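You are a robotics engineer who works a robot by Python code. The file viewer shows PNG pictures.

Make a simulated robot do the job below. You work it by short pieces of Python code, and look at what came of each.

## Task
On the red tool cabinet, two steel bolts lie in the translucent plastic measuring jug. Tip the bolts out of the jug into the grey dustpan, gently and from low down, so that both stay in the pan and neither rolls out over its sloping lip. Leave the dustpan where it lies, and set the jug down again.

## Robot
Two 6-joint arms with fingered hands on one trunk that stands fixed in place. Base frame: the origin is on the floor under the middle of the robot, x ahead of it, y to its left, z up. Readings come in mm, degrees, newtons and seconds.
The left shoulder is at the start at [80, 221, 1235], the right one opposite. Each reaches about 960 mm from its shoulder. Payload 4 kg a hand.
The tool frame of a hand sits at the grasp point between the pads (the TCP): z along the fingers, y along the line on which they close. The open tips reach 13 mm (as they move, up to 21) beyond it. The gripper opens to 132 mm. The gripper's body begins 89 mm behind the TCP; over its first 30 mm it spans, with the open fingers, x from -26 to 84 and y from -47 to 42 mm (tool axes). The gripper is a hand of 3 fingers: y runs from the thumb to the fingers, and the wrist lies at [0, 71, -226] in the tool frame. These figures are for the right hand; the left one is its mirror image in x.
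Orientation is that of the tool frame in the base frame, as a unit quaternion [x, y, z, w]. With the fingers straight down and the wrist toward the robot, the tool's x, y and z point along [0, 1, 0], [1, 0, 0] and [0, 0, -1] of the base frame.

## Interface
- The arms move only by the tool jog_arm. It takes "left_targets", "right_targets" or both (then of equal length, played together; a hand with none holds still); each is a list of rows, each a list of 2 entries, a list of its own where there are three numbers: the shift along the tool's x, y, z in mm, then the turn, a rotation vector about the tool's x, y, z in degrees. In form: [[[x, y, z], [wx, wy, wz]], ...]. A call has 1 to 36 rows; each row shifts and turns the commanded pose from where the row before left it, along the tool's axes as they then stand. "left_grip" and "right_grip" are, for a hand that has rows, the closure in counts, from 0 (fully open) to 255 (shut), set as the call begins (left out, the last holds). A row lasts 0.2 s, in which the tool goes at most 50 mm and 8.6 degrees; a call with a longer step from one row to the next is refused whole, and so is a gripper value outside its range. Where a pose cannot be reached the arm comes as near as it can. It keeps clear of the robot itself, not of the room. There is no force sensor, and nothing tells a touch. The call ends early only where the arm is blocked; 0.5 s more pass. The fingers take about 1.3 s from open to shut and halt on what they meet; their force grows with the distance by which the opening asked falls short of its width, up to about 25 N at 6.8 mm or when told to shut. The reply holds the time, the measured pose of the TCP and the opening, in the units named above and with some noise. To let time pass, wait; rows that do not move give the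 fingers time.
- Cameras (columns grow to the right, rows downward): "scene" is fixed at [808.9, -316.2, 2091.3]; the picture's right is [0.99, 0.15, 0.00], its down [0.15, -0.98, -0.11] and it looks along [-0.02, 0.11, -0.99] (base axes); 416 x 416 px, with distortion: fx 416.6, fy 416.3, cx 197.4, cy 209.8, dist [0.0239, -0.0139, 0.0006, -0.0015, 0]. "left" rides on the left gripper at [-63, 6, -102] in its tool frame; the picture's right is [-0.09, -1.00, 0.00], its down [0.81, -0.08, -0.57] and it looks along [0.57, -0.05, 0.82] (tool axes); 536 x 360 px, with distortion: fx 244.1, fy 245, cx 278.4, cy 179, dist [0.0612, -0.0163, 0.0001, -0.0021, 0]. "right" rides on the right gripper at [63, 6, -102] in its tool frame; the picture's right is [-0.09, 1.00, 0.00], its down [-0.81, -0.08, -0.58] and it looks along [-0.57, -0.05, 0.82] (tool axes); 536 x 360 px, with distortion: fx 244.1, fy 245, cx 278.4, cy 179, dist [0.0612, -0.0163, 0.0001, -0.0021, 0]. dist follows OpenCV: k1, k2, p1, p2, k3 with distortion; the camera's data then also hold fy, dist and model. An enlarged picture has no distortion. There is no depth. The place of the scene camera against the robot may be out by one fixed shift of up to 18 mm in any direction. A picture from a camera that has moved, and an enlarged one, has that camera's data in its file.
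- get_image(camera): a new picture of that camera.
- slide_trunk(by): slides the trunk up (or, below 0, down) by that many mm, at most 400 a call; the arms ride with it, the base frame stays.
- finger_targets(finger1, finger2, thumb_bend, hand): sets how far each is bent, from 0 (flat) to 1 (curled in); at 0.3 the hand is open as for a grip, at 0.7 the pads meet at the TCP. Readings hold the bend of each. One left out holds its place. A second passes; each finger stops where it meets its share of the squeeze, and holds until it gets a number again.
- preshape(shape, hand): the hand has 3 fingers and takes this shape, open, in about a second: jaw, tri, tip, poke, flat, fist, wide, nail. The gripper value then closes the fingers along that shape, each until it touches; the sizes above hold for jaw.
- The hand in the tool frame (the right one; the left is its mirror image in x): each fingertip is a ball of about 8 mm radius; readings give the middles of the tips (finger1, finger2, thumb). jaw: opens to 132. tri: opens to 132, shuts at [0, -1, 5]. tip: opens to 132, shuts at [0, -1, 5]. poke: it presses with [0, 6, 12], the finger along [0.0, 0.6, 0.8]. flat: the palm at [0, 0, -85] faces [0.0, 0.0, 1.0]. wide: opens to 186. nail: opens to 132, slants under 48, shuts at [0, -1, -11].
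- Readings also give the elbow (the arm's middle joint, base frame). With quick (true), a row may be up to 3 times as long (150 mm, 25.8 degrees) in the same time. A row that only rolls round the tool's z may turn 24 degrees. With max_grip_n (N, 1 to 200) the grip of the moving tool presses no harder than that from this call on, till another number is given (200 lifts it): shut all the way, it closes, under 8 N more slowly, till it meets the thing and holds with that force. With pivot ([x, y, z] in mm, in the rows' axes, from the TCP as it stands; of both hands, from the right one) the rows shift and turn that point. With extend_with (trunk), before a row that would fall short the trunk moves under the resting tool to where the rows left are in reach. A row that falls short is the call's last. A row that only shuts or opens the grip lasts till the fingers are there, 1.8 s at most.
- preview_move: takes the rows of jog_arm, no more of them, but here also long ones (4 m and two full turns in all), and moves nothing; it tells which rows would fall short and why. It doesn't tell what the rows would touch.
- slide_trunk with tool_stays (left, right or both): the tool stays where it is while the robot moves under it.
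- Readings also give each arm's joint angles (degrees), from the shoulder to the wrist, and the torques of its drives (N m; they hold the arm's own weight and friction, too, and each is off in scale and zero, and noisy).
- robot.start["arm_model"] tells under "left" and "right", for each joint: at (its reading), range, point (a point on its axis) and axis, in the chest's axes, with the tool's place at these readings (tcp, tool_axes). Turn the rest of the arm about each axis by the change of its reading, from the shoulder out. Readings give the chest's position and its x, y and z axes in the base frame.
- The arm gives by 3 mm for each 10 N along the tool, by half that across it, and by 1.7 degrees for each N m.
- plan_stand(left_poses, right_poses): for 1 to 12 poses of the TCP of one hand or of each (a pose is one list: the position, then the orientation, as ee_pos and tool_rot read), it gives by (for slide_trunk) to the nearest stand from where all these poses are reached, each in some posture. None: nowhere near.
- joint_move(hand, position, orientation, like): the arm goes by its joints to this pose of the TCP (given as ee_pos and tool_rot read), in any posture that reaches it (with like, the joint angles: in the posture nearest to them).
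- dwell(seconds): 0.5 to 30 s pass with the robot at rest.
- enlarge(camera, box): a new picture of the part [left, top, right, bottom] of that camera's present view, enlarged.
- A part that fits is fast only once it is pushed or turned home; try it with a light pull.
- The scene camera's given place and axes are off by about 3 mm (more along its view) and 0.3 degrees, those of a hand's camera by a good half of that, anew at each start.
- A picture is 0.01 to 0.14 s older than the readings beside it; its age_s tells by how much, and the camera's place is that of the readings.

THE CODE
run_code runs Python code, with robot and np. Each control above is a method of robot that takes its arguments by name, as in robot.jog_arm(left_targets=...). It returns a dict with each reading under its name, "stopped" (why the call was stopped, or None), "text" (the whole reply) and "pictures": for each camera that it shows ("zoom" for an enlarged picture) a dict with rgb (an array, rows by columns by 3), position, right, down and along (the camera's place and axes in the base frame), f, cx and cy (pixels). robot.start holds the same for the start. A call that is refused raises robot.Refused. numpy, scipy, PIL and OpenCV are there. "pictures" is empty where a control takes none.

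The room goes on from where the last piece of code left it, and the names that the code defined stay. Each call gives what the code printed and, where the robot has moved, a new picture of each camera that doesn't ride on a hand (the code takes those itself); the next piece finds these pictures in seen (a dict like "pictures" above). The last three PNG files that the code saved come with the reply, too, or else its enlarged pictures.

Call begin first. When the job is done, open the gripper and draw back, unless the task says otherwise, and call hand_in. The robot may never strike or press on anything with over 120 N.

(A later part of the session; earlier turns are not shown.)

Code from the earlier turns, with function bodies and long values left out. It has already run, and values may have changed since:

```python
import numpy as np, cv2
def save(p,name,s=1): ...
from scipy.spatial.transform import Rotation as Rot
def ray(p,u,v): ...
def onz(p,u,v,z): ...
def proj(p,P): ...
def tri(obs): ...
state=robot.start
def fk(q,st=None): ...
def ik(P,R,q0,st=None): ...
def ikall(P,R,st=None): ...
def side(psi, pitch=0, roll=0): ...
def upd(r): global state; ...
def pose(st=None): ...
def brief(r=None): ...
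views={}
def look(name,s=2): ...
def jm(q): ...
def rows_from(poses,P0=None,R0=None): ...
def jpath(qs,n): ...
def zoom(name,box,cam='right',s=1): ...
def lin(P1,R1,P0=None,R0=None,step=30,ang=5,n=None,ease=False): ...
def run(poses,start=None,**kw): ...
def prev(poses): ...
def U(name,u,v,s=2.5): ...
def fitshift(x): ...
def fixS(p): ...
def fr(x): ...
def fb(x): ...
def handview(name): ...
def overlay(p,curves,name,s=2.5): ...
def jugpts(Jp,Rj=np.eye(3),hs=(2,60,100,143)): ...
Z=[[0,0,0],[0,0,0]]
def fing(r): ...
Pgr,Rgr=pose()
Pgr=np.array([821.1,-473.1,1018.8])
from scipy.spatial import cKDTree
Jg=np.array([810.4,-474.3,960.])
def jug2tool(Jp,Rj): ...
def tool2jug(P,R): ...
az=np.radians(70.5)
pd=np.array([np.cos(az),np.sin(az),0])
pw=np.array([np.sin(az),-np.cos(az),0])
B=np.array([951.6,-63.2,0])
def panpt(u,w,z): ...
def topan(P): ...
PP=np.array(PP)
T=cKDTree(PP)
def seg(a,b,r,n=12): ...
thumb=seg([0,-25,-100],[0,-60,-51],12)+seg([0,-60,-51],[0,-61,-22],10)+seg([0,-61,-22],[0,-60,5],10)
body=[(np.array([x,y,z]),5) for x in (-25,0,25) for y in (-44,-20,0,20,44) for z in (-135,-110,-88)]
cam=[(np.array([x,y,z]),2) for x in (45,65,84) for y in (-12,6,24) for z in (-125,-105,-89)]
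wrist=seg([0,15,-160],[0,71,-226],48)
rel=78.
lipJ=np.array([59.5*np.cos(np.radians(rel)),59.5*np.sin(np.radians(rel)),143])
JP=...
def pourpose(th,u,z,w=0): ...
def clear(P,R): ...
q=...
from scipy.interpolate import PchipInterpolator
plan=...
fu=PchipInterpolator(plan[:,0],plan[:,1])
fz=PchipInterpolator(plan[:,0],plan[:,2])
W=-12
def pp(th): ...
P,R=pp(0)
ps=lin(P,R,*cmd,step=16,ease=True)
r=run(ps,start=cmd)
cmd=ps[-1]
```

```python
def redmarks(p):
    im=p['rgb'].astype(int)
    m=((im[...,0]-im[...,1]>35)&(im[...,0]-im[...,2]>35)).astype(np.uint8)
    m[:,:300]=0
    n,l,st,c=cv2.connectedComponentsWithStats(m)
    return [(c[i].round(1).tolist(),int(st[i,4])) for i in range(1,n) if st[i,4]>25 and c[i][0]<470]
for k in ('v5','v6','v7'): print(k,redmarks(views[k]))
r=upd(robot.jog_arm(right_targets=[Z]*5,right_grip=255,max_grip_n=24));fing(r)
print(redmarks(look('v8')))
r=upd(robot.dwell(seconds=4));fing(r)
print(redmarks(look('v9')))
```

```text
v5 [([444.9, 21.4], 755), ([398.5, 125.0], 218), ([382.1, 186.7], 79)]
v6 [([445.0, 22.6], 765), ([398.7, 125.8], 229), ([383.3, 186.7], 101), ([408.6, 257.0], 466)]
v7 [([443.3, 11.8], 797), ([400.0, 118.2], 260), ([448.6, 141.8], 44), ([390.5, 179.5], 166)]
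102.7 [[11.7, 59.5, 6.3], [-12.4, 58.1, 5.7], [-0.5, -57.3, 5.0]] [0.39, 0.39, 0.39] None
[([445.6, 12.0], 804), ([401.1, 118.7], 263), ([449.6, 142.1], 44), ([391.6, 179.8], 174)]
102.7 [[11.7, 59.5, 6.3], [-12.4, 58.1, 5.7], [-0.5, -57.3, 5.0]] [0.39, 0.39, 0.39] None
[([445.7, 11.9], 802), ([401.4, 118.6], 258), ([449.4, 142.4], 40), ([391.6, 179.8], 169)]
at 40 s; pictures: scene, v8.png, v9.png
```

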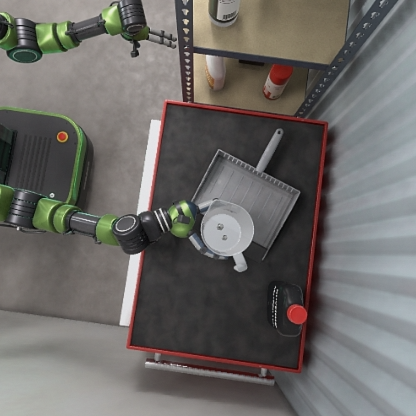

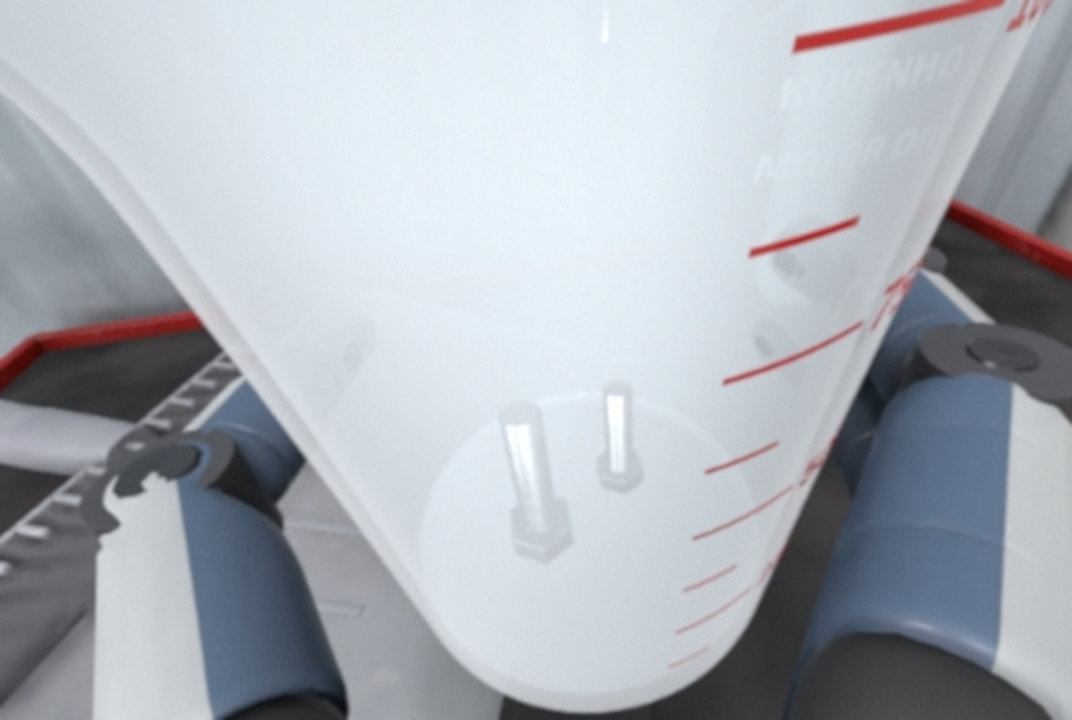

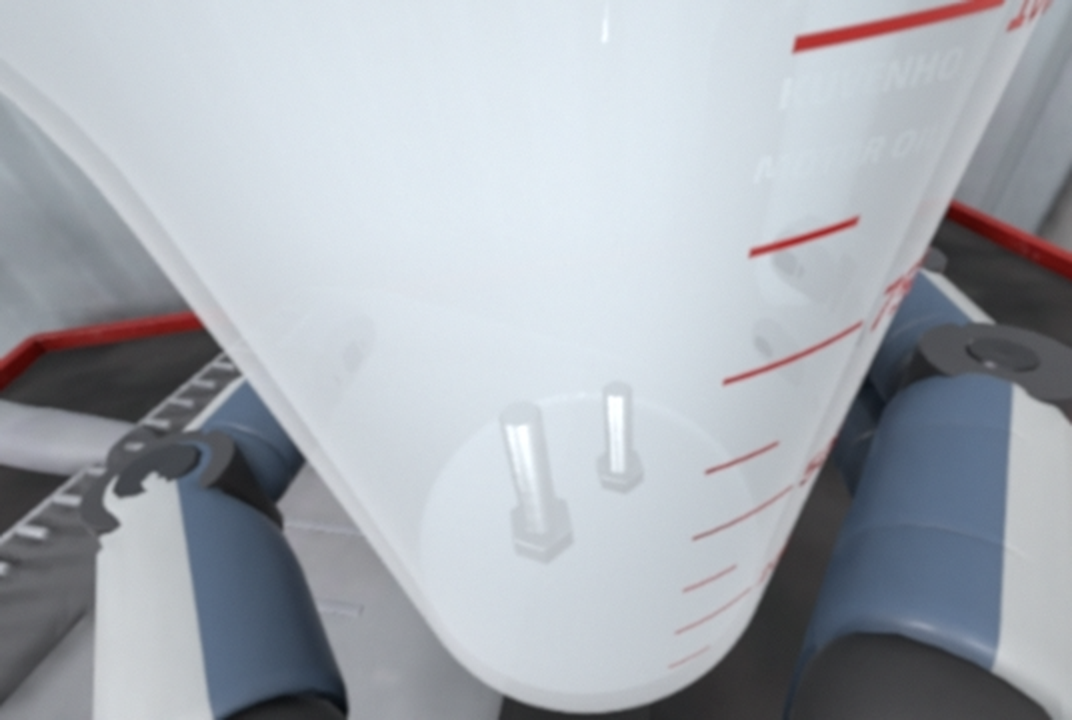

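```python
def tilt(a,b,n,ease=True):
    global cmd
    ts=np.linspace(0,1,n+1)[1:]
    if ease: ts=0.5*ts+0.5*(3*ts**2-2*ts**3)
    ps=[pp(a+(b-a)*t) for t in ts]
    r=run(ps,start=cmd);cmd=ps[-1]
    P,R=pose();Jp,Rj=tool2jug(P,R)
    print('err',P-cmd[0],np.degrees(Rot.from_matrix(R@cmd[1].T).as_rotvec()),'lip',topan(Jp+Rj@lipJ),clear(P,R));fing(r)
def sceneview(name,box=[170,135,310,275],model=True):
    p=fixS(robot.enlarge(camera='scene',box=box)['pictures']['zoom']);views[name]=p
    Jp,Rj=tool2jug(*pose())
    overlay(p,[(jugpts(Jp,Rj,hs=(2,143))[::2],(255,0,0))] if model else [],name)
tilt(0,60,36);print(redmarks(look('v10')));sceneview('s10')
```

```text
t 47.8 stopped None pos [882.7, -252.0, 1067.3] rot [0.721, 0.288, 0.496, 0.39] gap 102.7 q [0.7, 45.4, 0.0, 81.9, 8.1, -82.3, 34.5] chest [4.6, 0.7, 1235.8]
err [-0.1  0.  -1.2] [-0.  0.  0.] lip [ 100.   -12.2 1060.8] {'jug': 39, 'jugz': 997, 'thumb': 36, 'body': 67, 'cam': 118, 'wrist': 102}
102.7 [[12.4, 59.4, 6.3], [-12.4, 58.1, 5.7], [-0.5, -57.3, 5.0]] [0.39, 0.4, 0.39] None
[([443.4, 11.3], 856), ([400.6, 117.9], 293), ([449.1, 142.2], 89), ([394.7, 177.7], 252), ([358.8, 346.0], 285)]
at 48 s; pictures: scene, v10.png, s10.png
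```

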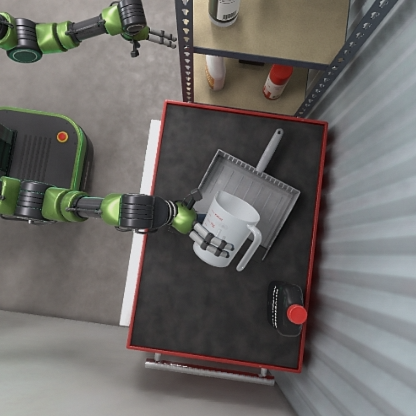

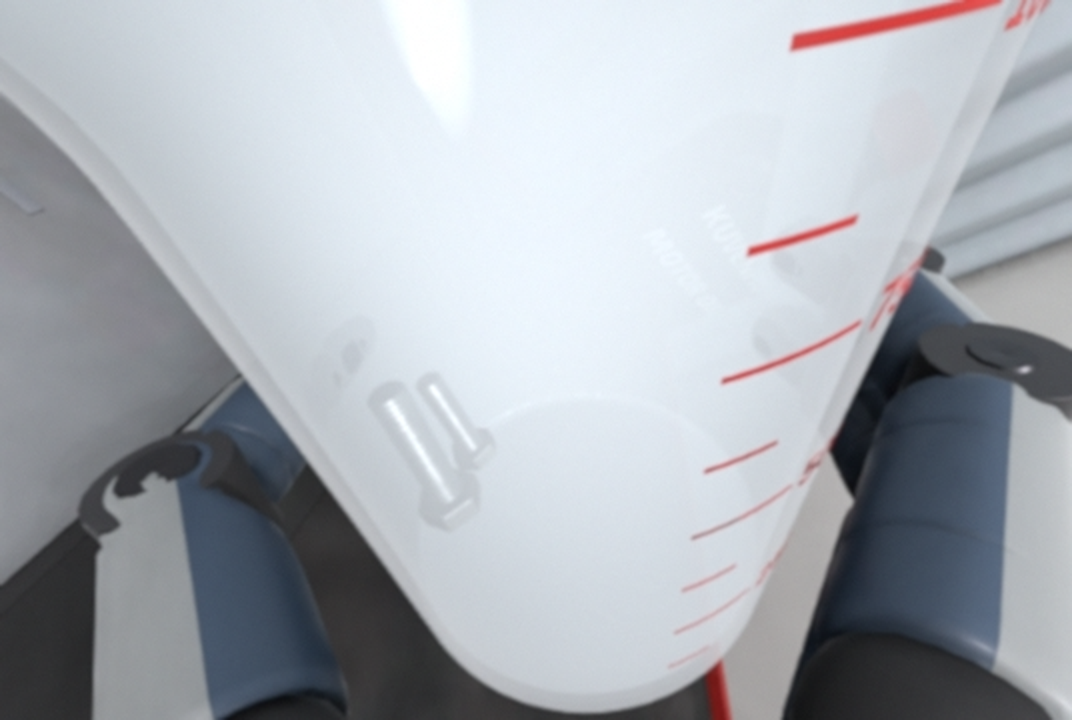

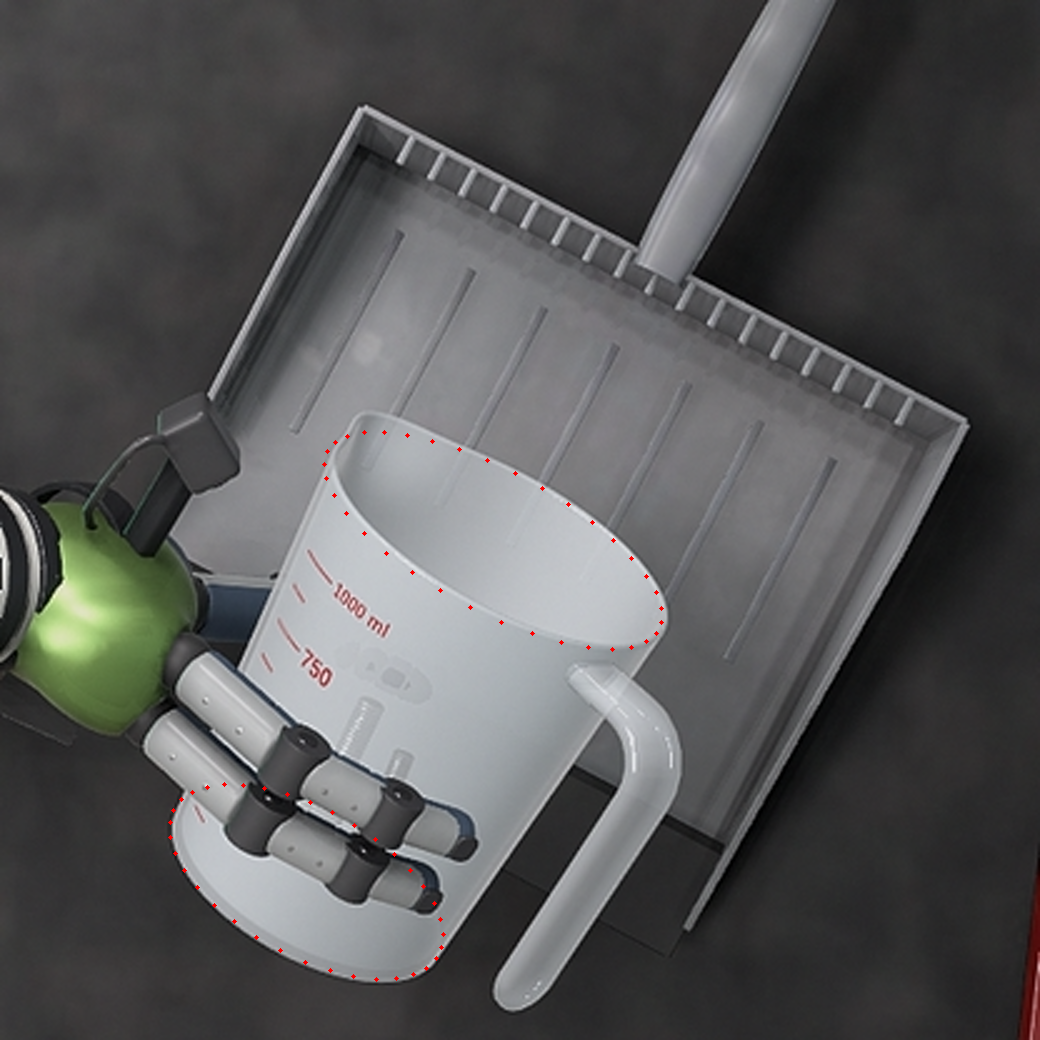

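```python
tilt(60,92,26);print(redmarks(look('v11')));sceneview('s11')
```

```text
t 53.4 stopped None pos [891.9, -224.6, 1047.1] rot [0.636, 0.444, 0.335, 0.535] gap 102.6 q [-7.4, 49.7, 0.0, 71.2, -20.0, -87.3, 23.9] chest [4.6, 1.0, 1235.8]
err [-0.5  0.3 -1.7] [-0.2  0.2  0.2] lip [ 90.1 -13.1 987.8] {'jug': 24, 'jugz': 988, 'thumb': 8, 'body': 36, 'cam': 52, 'wrist': 70}
102.6 [[12.4, 59.4, 6.3], [-12.4, 58.1, 5.7], [-0.5, -57.3, 5.0]] [0.39, 0.4, 0.39] None
[([445.3, 10.9], 840), ([400.9, 117.8], 298), ([449.3, 142.2], 102), ([441.3, 155.7], 28), ([394.8, 177.7], 258)]
at 53 s; pictures: scene, v11.png, s11.png
```

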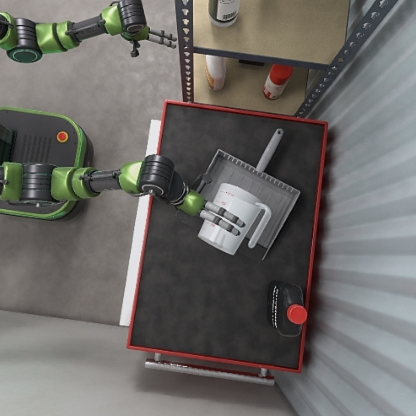

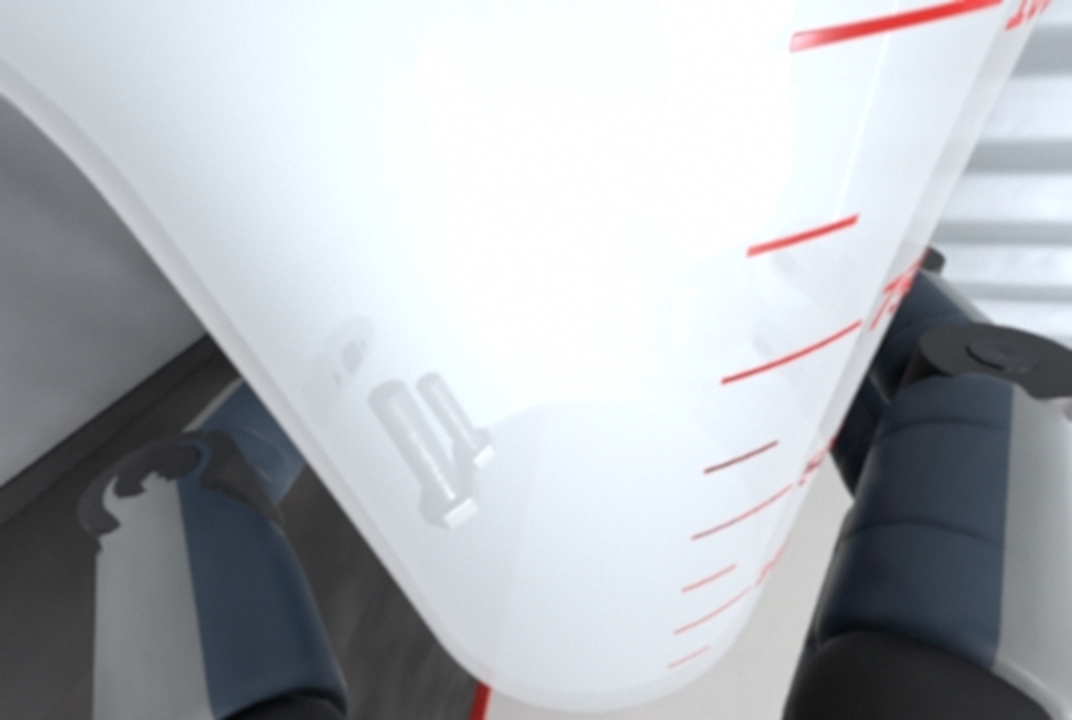

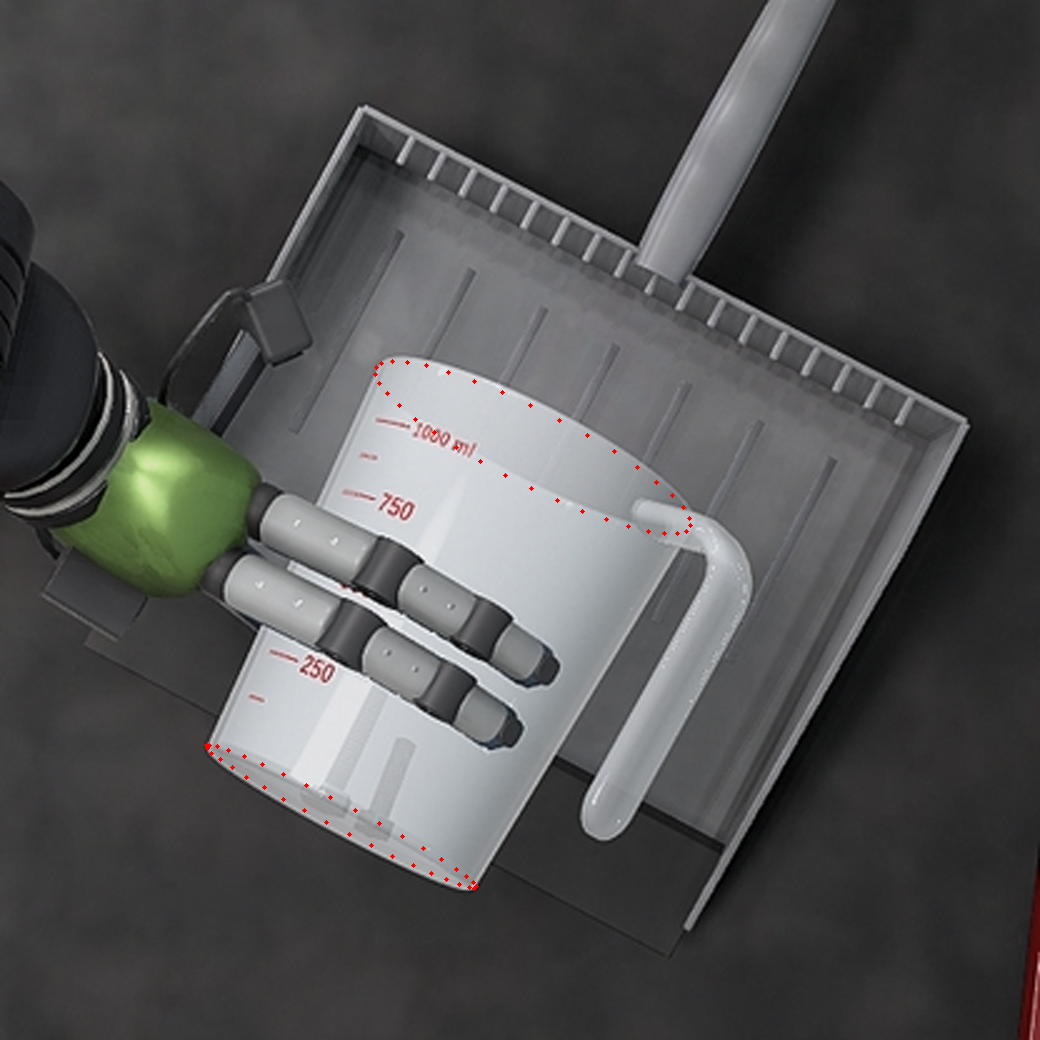

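```python
tilt(92,103,16);look('v12');sceneview('s12',model=False)
```

```text
t 56.9 stopped None pos [897.2, -212.7, 1045.0] rot [0.595, 0.489, 0.276, 0.575] gap 102.6 q [-10.1, 52.2, 0.0, 65.0, -29.5, -87.6, 21.1] chest [4.3, -0.4, 1234.7]
err [ 0.5  0.2 -1.7] [0.1 0.  0.4] lip [ 89.7 -12.2 971.5] {'jug': 8, 'jugz': 971, 'thumb': 8, 'body': 27, 'cam': 30, 'wrist': 59}
102.6 [[12.4, 59.4, 6.3], [-12.4, 58.1, 5.7], [-0.5, -57.3, 5.0]] [0.39, 0.4, 0.39] None
at 57 s; pictures: scene, v12.png, s12.png
```

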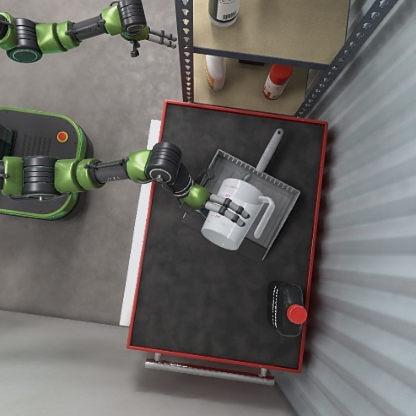

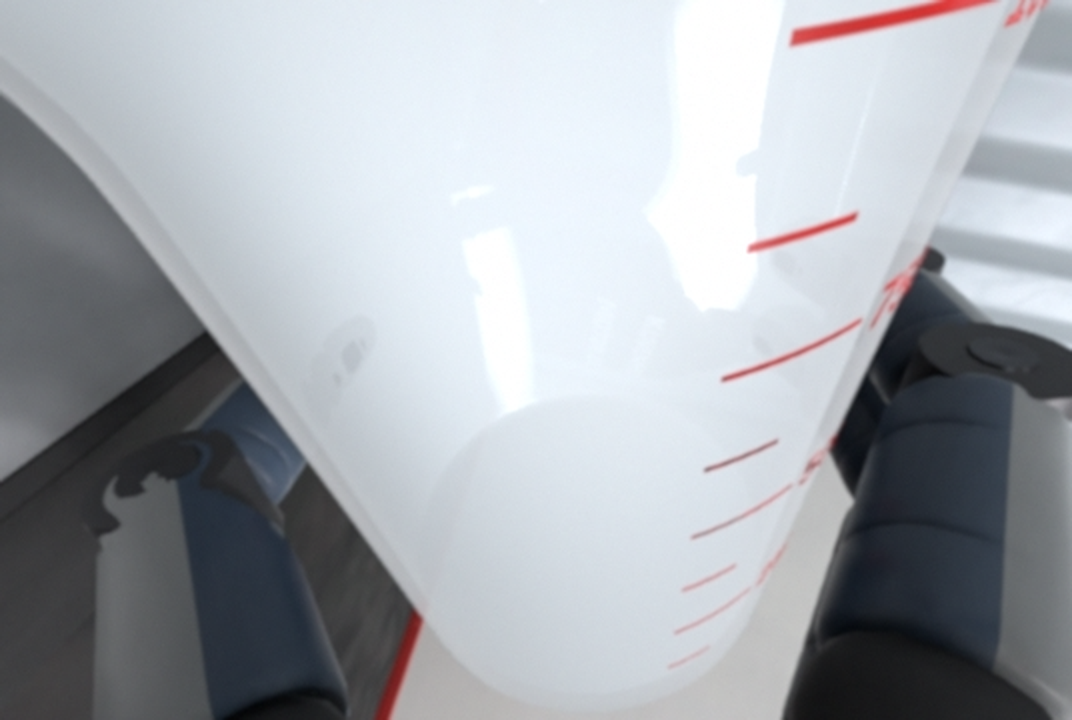

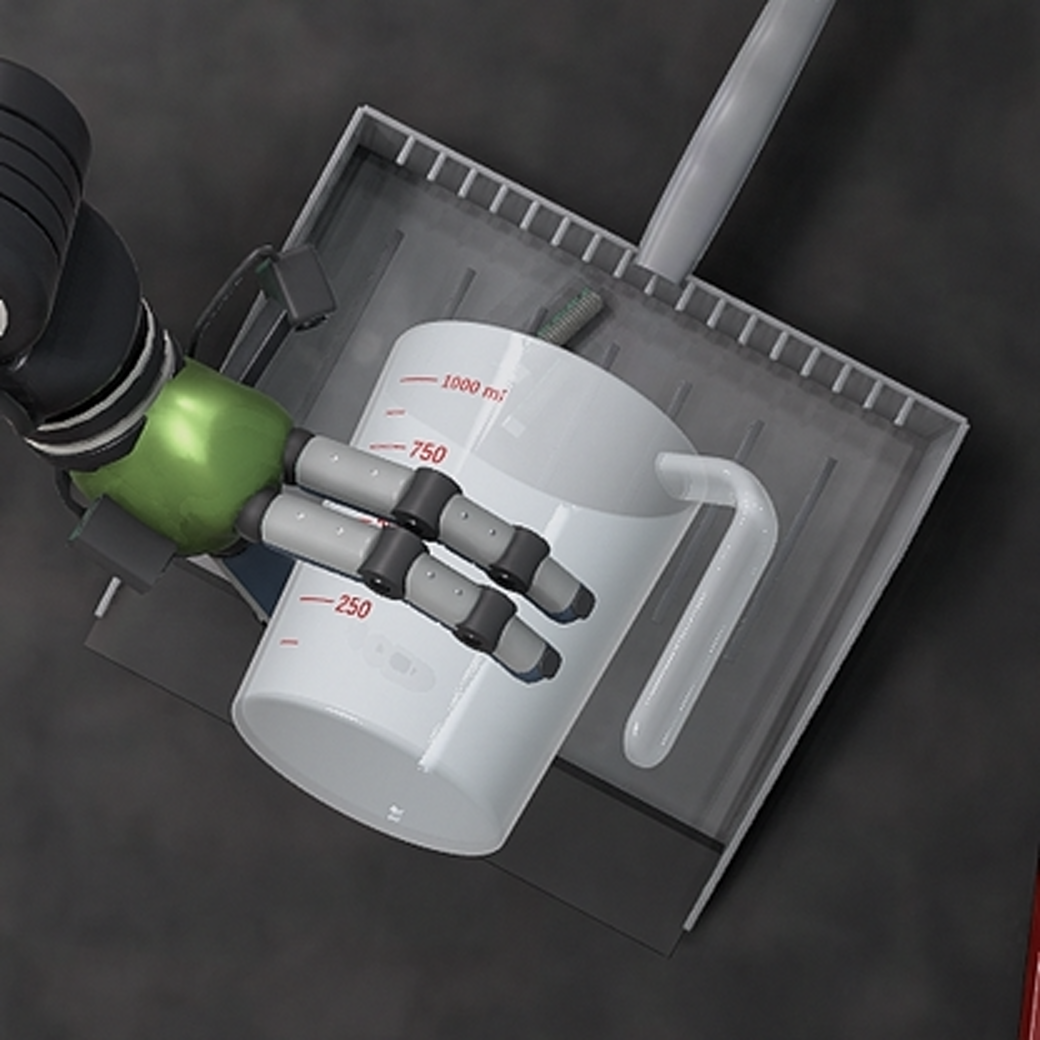

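```python
upd(robot.dwell(seconds=1))
p=fixS(robot.enlarge(camera='scene',box=[215,160,275,220])['pictures']['zoom'])
Jp,Rj=tool2jug(*pose())
overlay(p,[(jugpts(Jp,Rj,hs=(143,)),(255,0,0))],'s13')
q=dict(p);g=cv2.cvtColor(p['rgb'],cv2.COLOR_RGB2GRAY).astype(float);g=np.clip((g-150)*4,0,255).astype(np.uint8);q['rgb']=np.dstack([g]*3)
overlay(q,[(jugpts(Jp,Rj,hs=(143,)),(255,0,0))],'s13c')
```

```text
at 58 s; pictures: scene, s13.png, s13c.png
```

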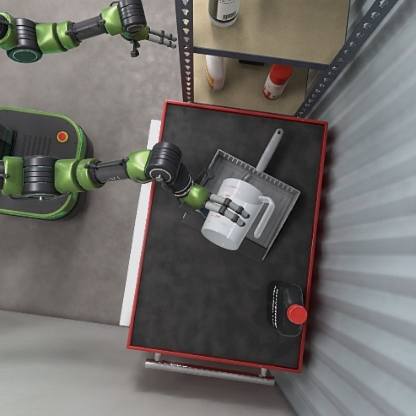

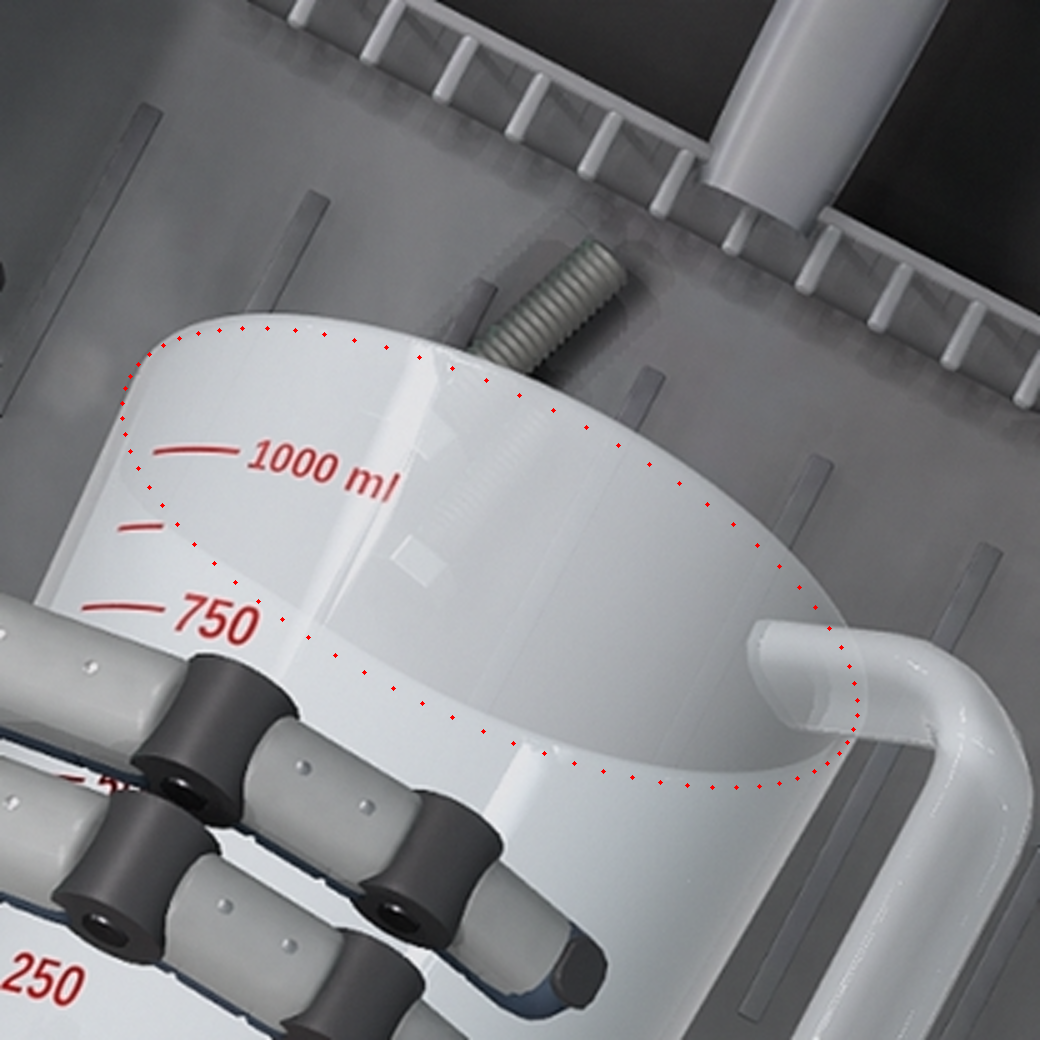

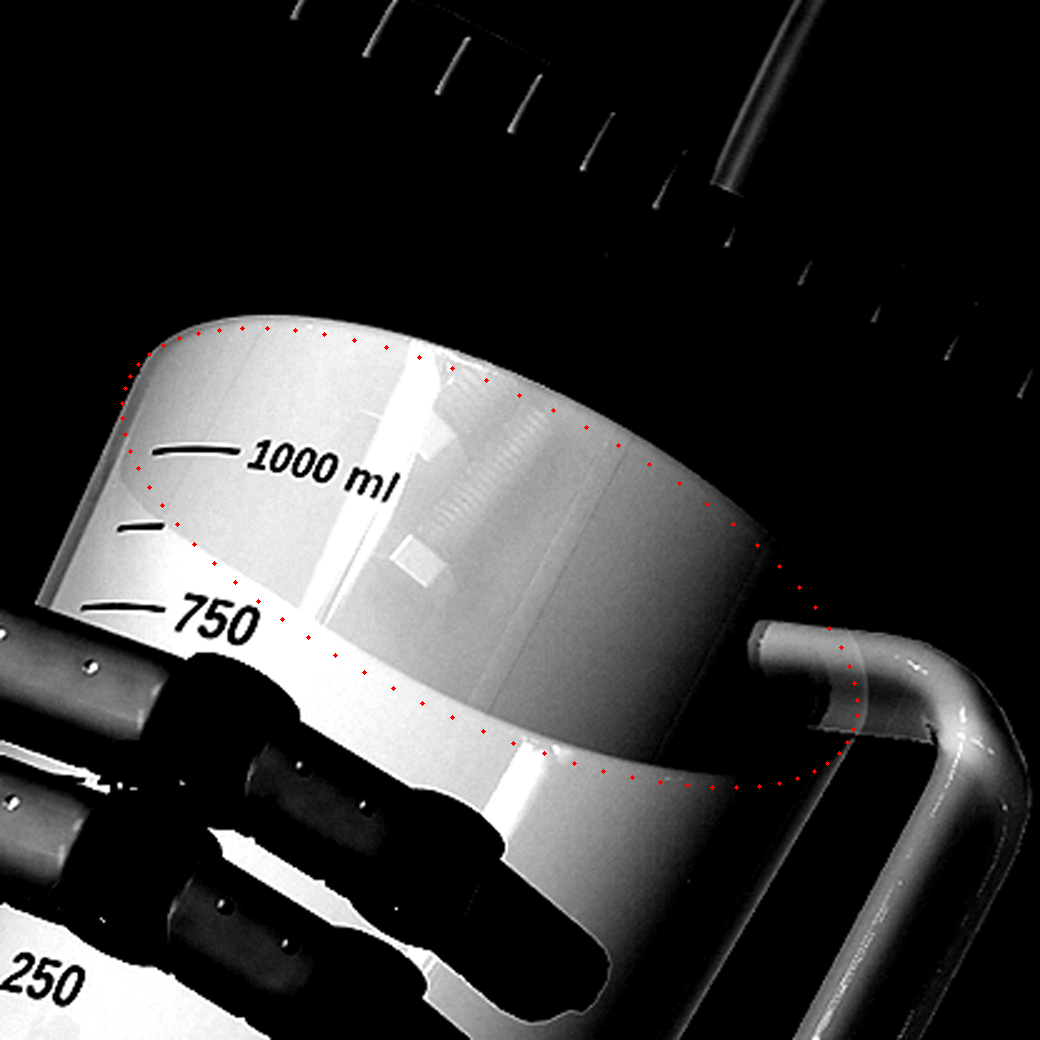

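```python
up=np.array([0,0,25.])
ps=lin(cmd[0]+up,cmd[1],*cmd,n=6,ease=True)
for t in np.linspace(0,1,31)[1:]:
    t=3*t*t-2*t**3;P,R=pp(103*(1-t));ps.append((P+up,R))
print([min(v for k,v in clear(*p).items() if k!='jugz') for p in ps])
r=run(ps,start=cmd);cmd=ps[-1];fing(r);print(redmarks(look('v14')));sceneview('s14')
```

```text
[11, 16, 22, 28, 33, 35, 34, 34, 33, 33, 34, 35, 37, 40, 43, 47, 51, 56, 61, 63, 63, 64, 65, 65, 65, 64, 64, 65, 66, 68, 70, 72, 73, 73, 73, 73]
t 65.5 stopped None pos [886.8, -239.5, 1097.8] rot [0.727, -0.047, 0.684, 0.046] gap 101.6 q [5.7, 38.6, 0.0, 83.4, 53.7, -50.0, 48.8] chest [4.8, 0.8, 1236.0]
101.6 [[12.3, 60.0, 4.6], [-12.4, 58.1, 5.7], [-0.5, -57.3, 5.0]] [0.39, 0.4, 0.39] None
[([450.8, 22.1], 864), ([402.1, 127.6], 268), ([450.1, 148.3], 38), ([391.2, 187.0], 165)]
at 66 s; pictures: scene, v14.png, s14.png
```

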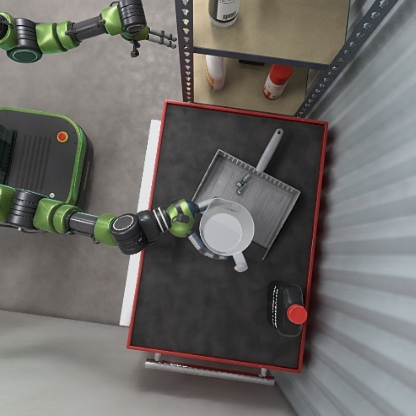

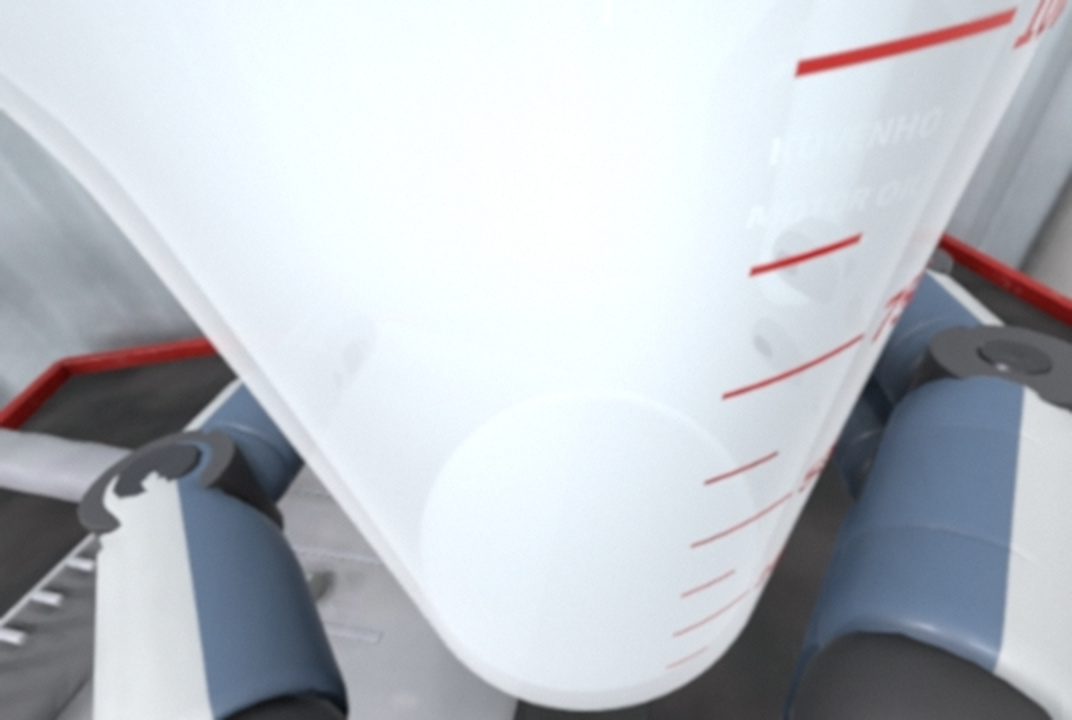

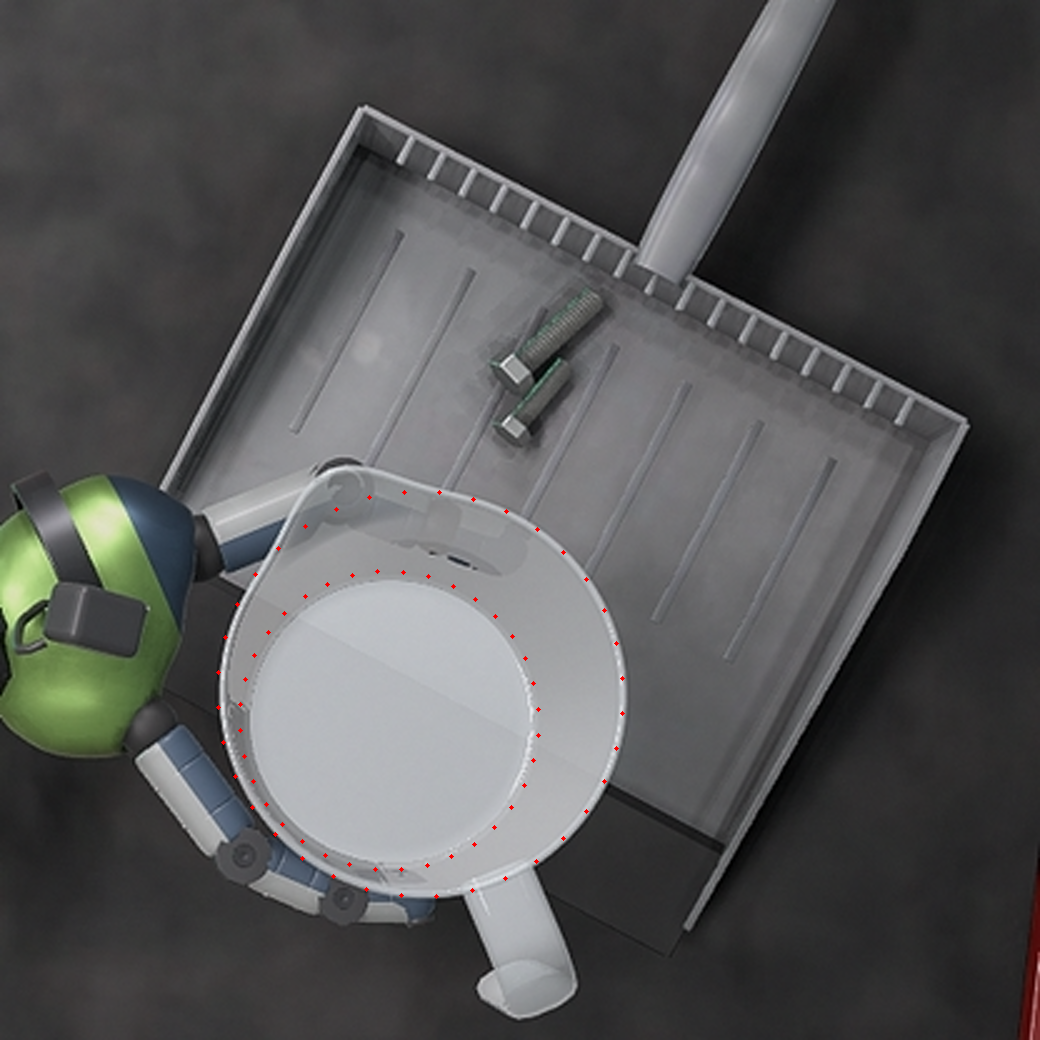

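```python
Pd=Pgr+[2,2,0]
ps=lin(Pd+[0,0,55],Rgr,*cmd,step=16,ease=True)
ps+=lin(Pd+[0,0,8],Rgr,*ps[-1],step=8,ease=True)
r=run(ps,start=cmd);cmd=ps[-1];print(cmd[0]);fing(r);print(redmarks(look('v15')))
```

```text
t 72.9 stopped None pos [821.9, -472.7, 1025.6] rot [0.729, -0.002, 0.685, 0.001] gap 102.0 q [31.9, 39.6, 0.0, 68.7, 81.5, -73.6, 22.2] chest [4.6, -0.7, 1235.0]
[ 823.1 -471.1 1026.8]
102.0 [[12.3, 60.0, 4.6], [-12.4, 58.1, 5.7], [-0.5, -57.3, 5.0]] [0.39, 0.4, 0.39] None
[([449.6, 17.2], 809), ([401.0, 123.8], 236), ([386.9, 185.8], 109)]
at 73 s; pictures: scene, v15.png
```

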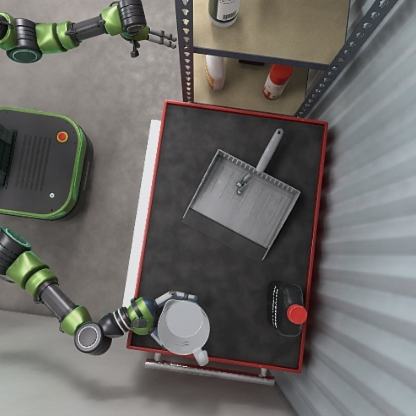

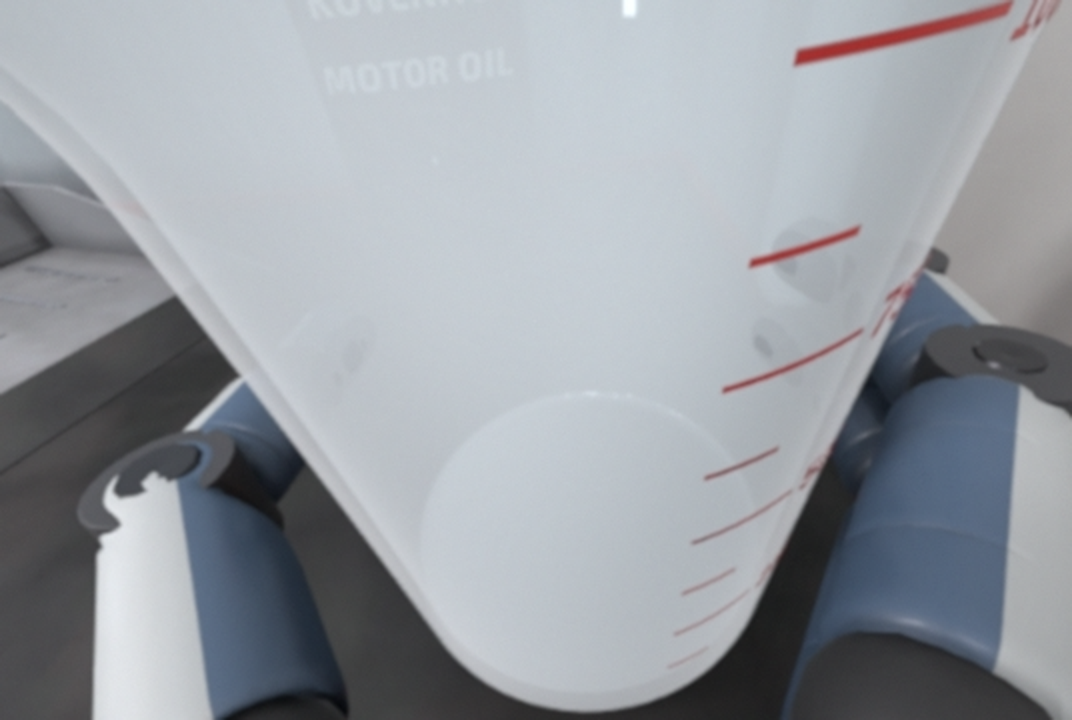

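```python
ps=lin(cmd[0]+[0,0,-8],cmd[1],*cmd,n=8,ease=True)
r=run(ps,start=cmd);cmd=ps[-1];fing(r);print(redmarks(look('v16')))
r=upd(robot.jog_arm(right_targets=[Z]*3,right_grip=255,max_grip_n=5));fing(r)
r=upd(robot.jog_arm(right_targets=[Z]*3,right_grip=30));fing(r)
r=upd(robot.jog_arm(right_targets=[Z]*3,right_grip=0));fing(r)
brief();look('v17');handview('h4')
```

```text
t 74.7 stopped None pos [823.1, -471.4, 1019.4] rot [0.729, -0.002, 0.685, 0.001] gap 102.0 q [31.8, 39.5, 0.0, 67.8, 81.8, -73.3, 21.2] chest [4.5, -0.6, 1235.0]
102.0 [[12.3, 60.0, 4.6], [-12.4, 58.1, 5.7], [-0.5, -57.3, 5.0]] [0.39, 0.4, 0.39] None
[([449.8, 18.9], 799), ([401.4, 125.1], 239), ([384.3, 187.8], 92)]
107.1 [[12.3, 60.0, 4.6], [-12.0, 59.1, 6.2], [0.4, -60.8, 4.5]] [0.38, 0.39, 0.37] None
115.1 [[12.4, 66.3, 5.4], [-12.3, 66.5, 5.2], [-0.4, -66.7, 3.7]] [0.35, 0.35, 0.35] None
131.2 [[12.0, 74.2, 4.7], [-11.9, 73.7, 4.7], [-0.4, -75.2, 4.2]] [0.3, 0.3, 0.31] None
t 78.3 stopped None pos [823.1, -471.0, 1019.0] rot [0.729, -0.002, 0.685, 0.001] gap 131.2 q [31.8, 39.5, 0.0, 67.8, 81.8, -73.3, 21.1] chest [4.3, -0.5, 1235.0]
at 78 s; pictures: scene, v16.png, v17.png, h4.png
```

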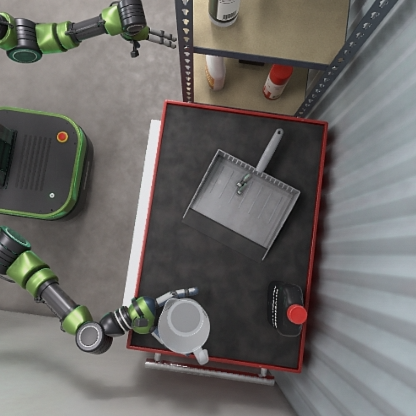

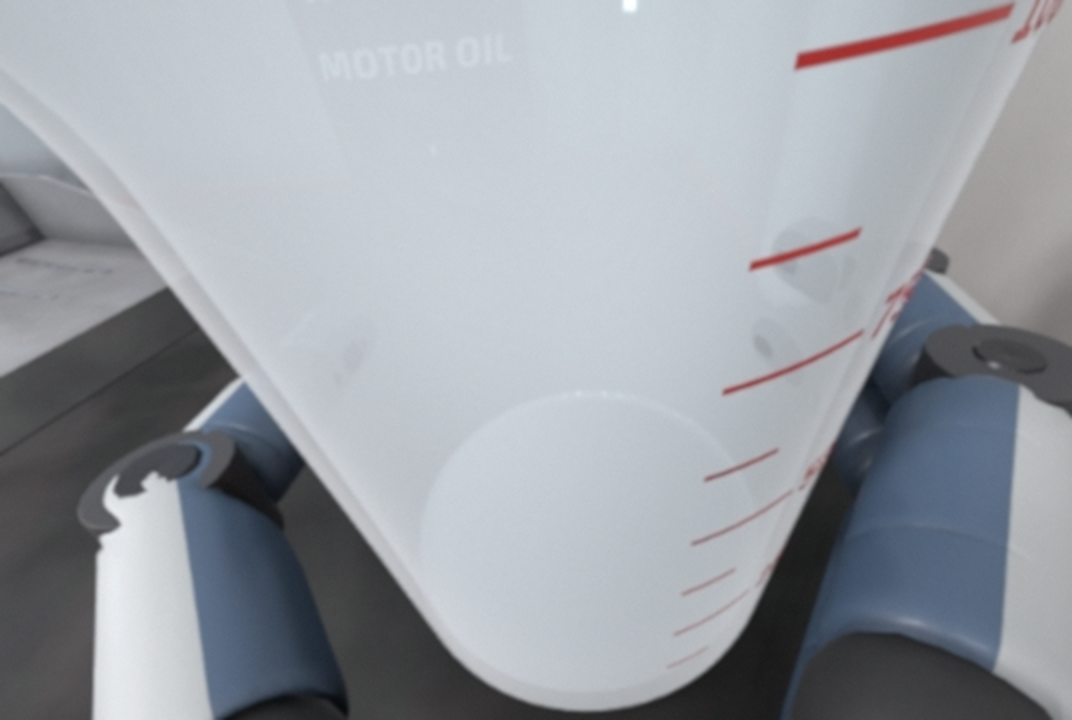

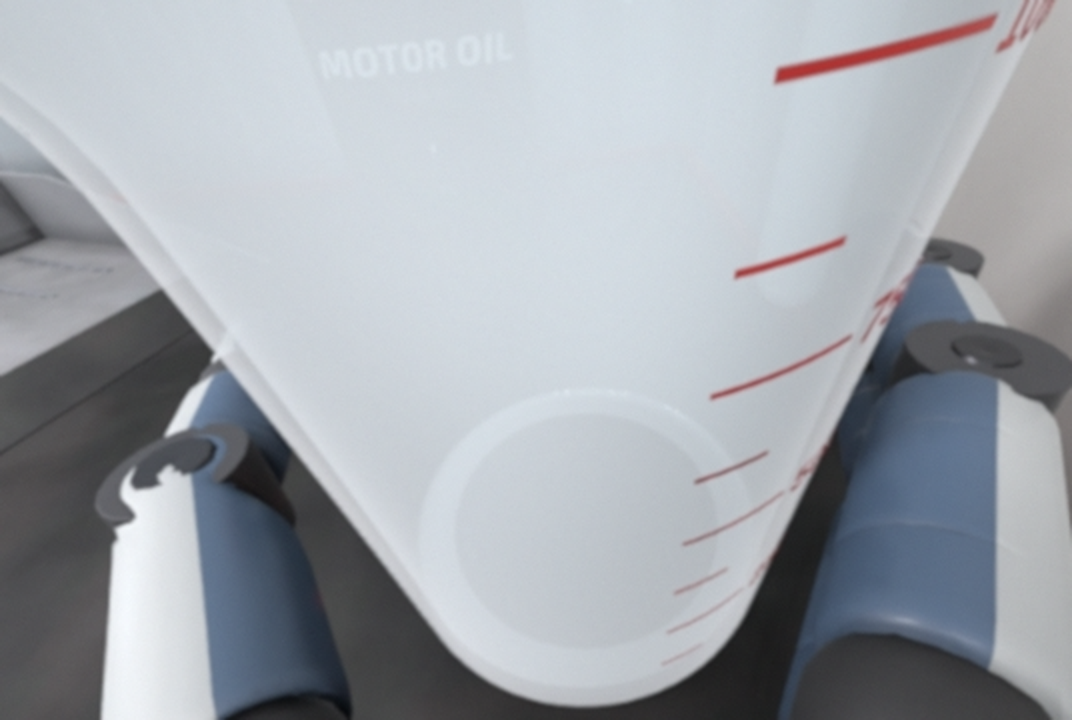

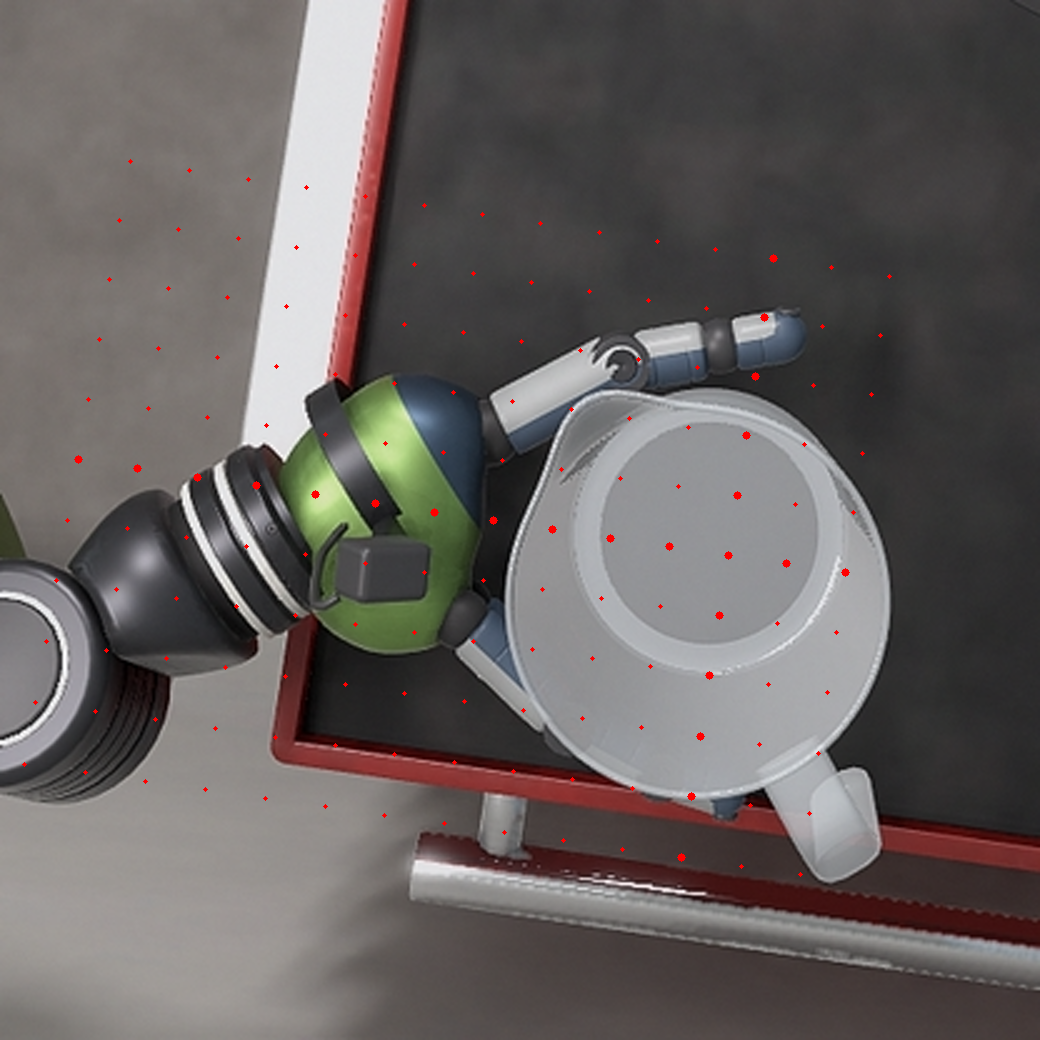

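```python
ps=lin(cmd[0]-cmd[1][:,2]*130,cmd[1],*cmd,step=14,ease=True)
ps+=lin([610,-380,1210],side(0,5),*ps[-1],step=25,ease=True)
r=run(ps,start=cmd);cmd=ps[-1]
upd(robot.dwell(seconds=2))
look('v18');sceneview('s18',model=False);zoom('js3',[150,288,230,368],cam='scene',s=2.5)
```

```text
t 84.8 stopped None pos [610.1, -379.6, 1209.9] rot [0.738, 0.0, 0.675, 0.0] gap 131.2 q [37.1, 29.4, 0.0, 128.9, 76.7, -88.9, 72.0] chest [2.1, 0.3, 1233.2]
js3 (416, 416, 3) 2168.6 246.2 -406.0
at 87 s; pictures: scene, v18.png, s18.png, js3.png
```

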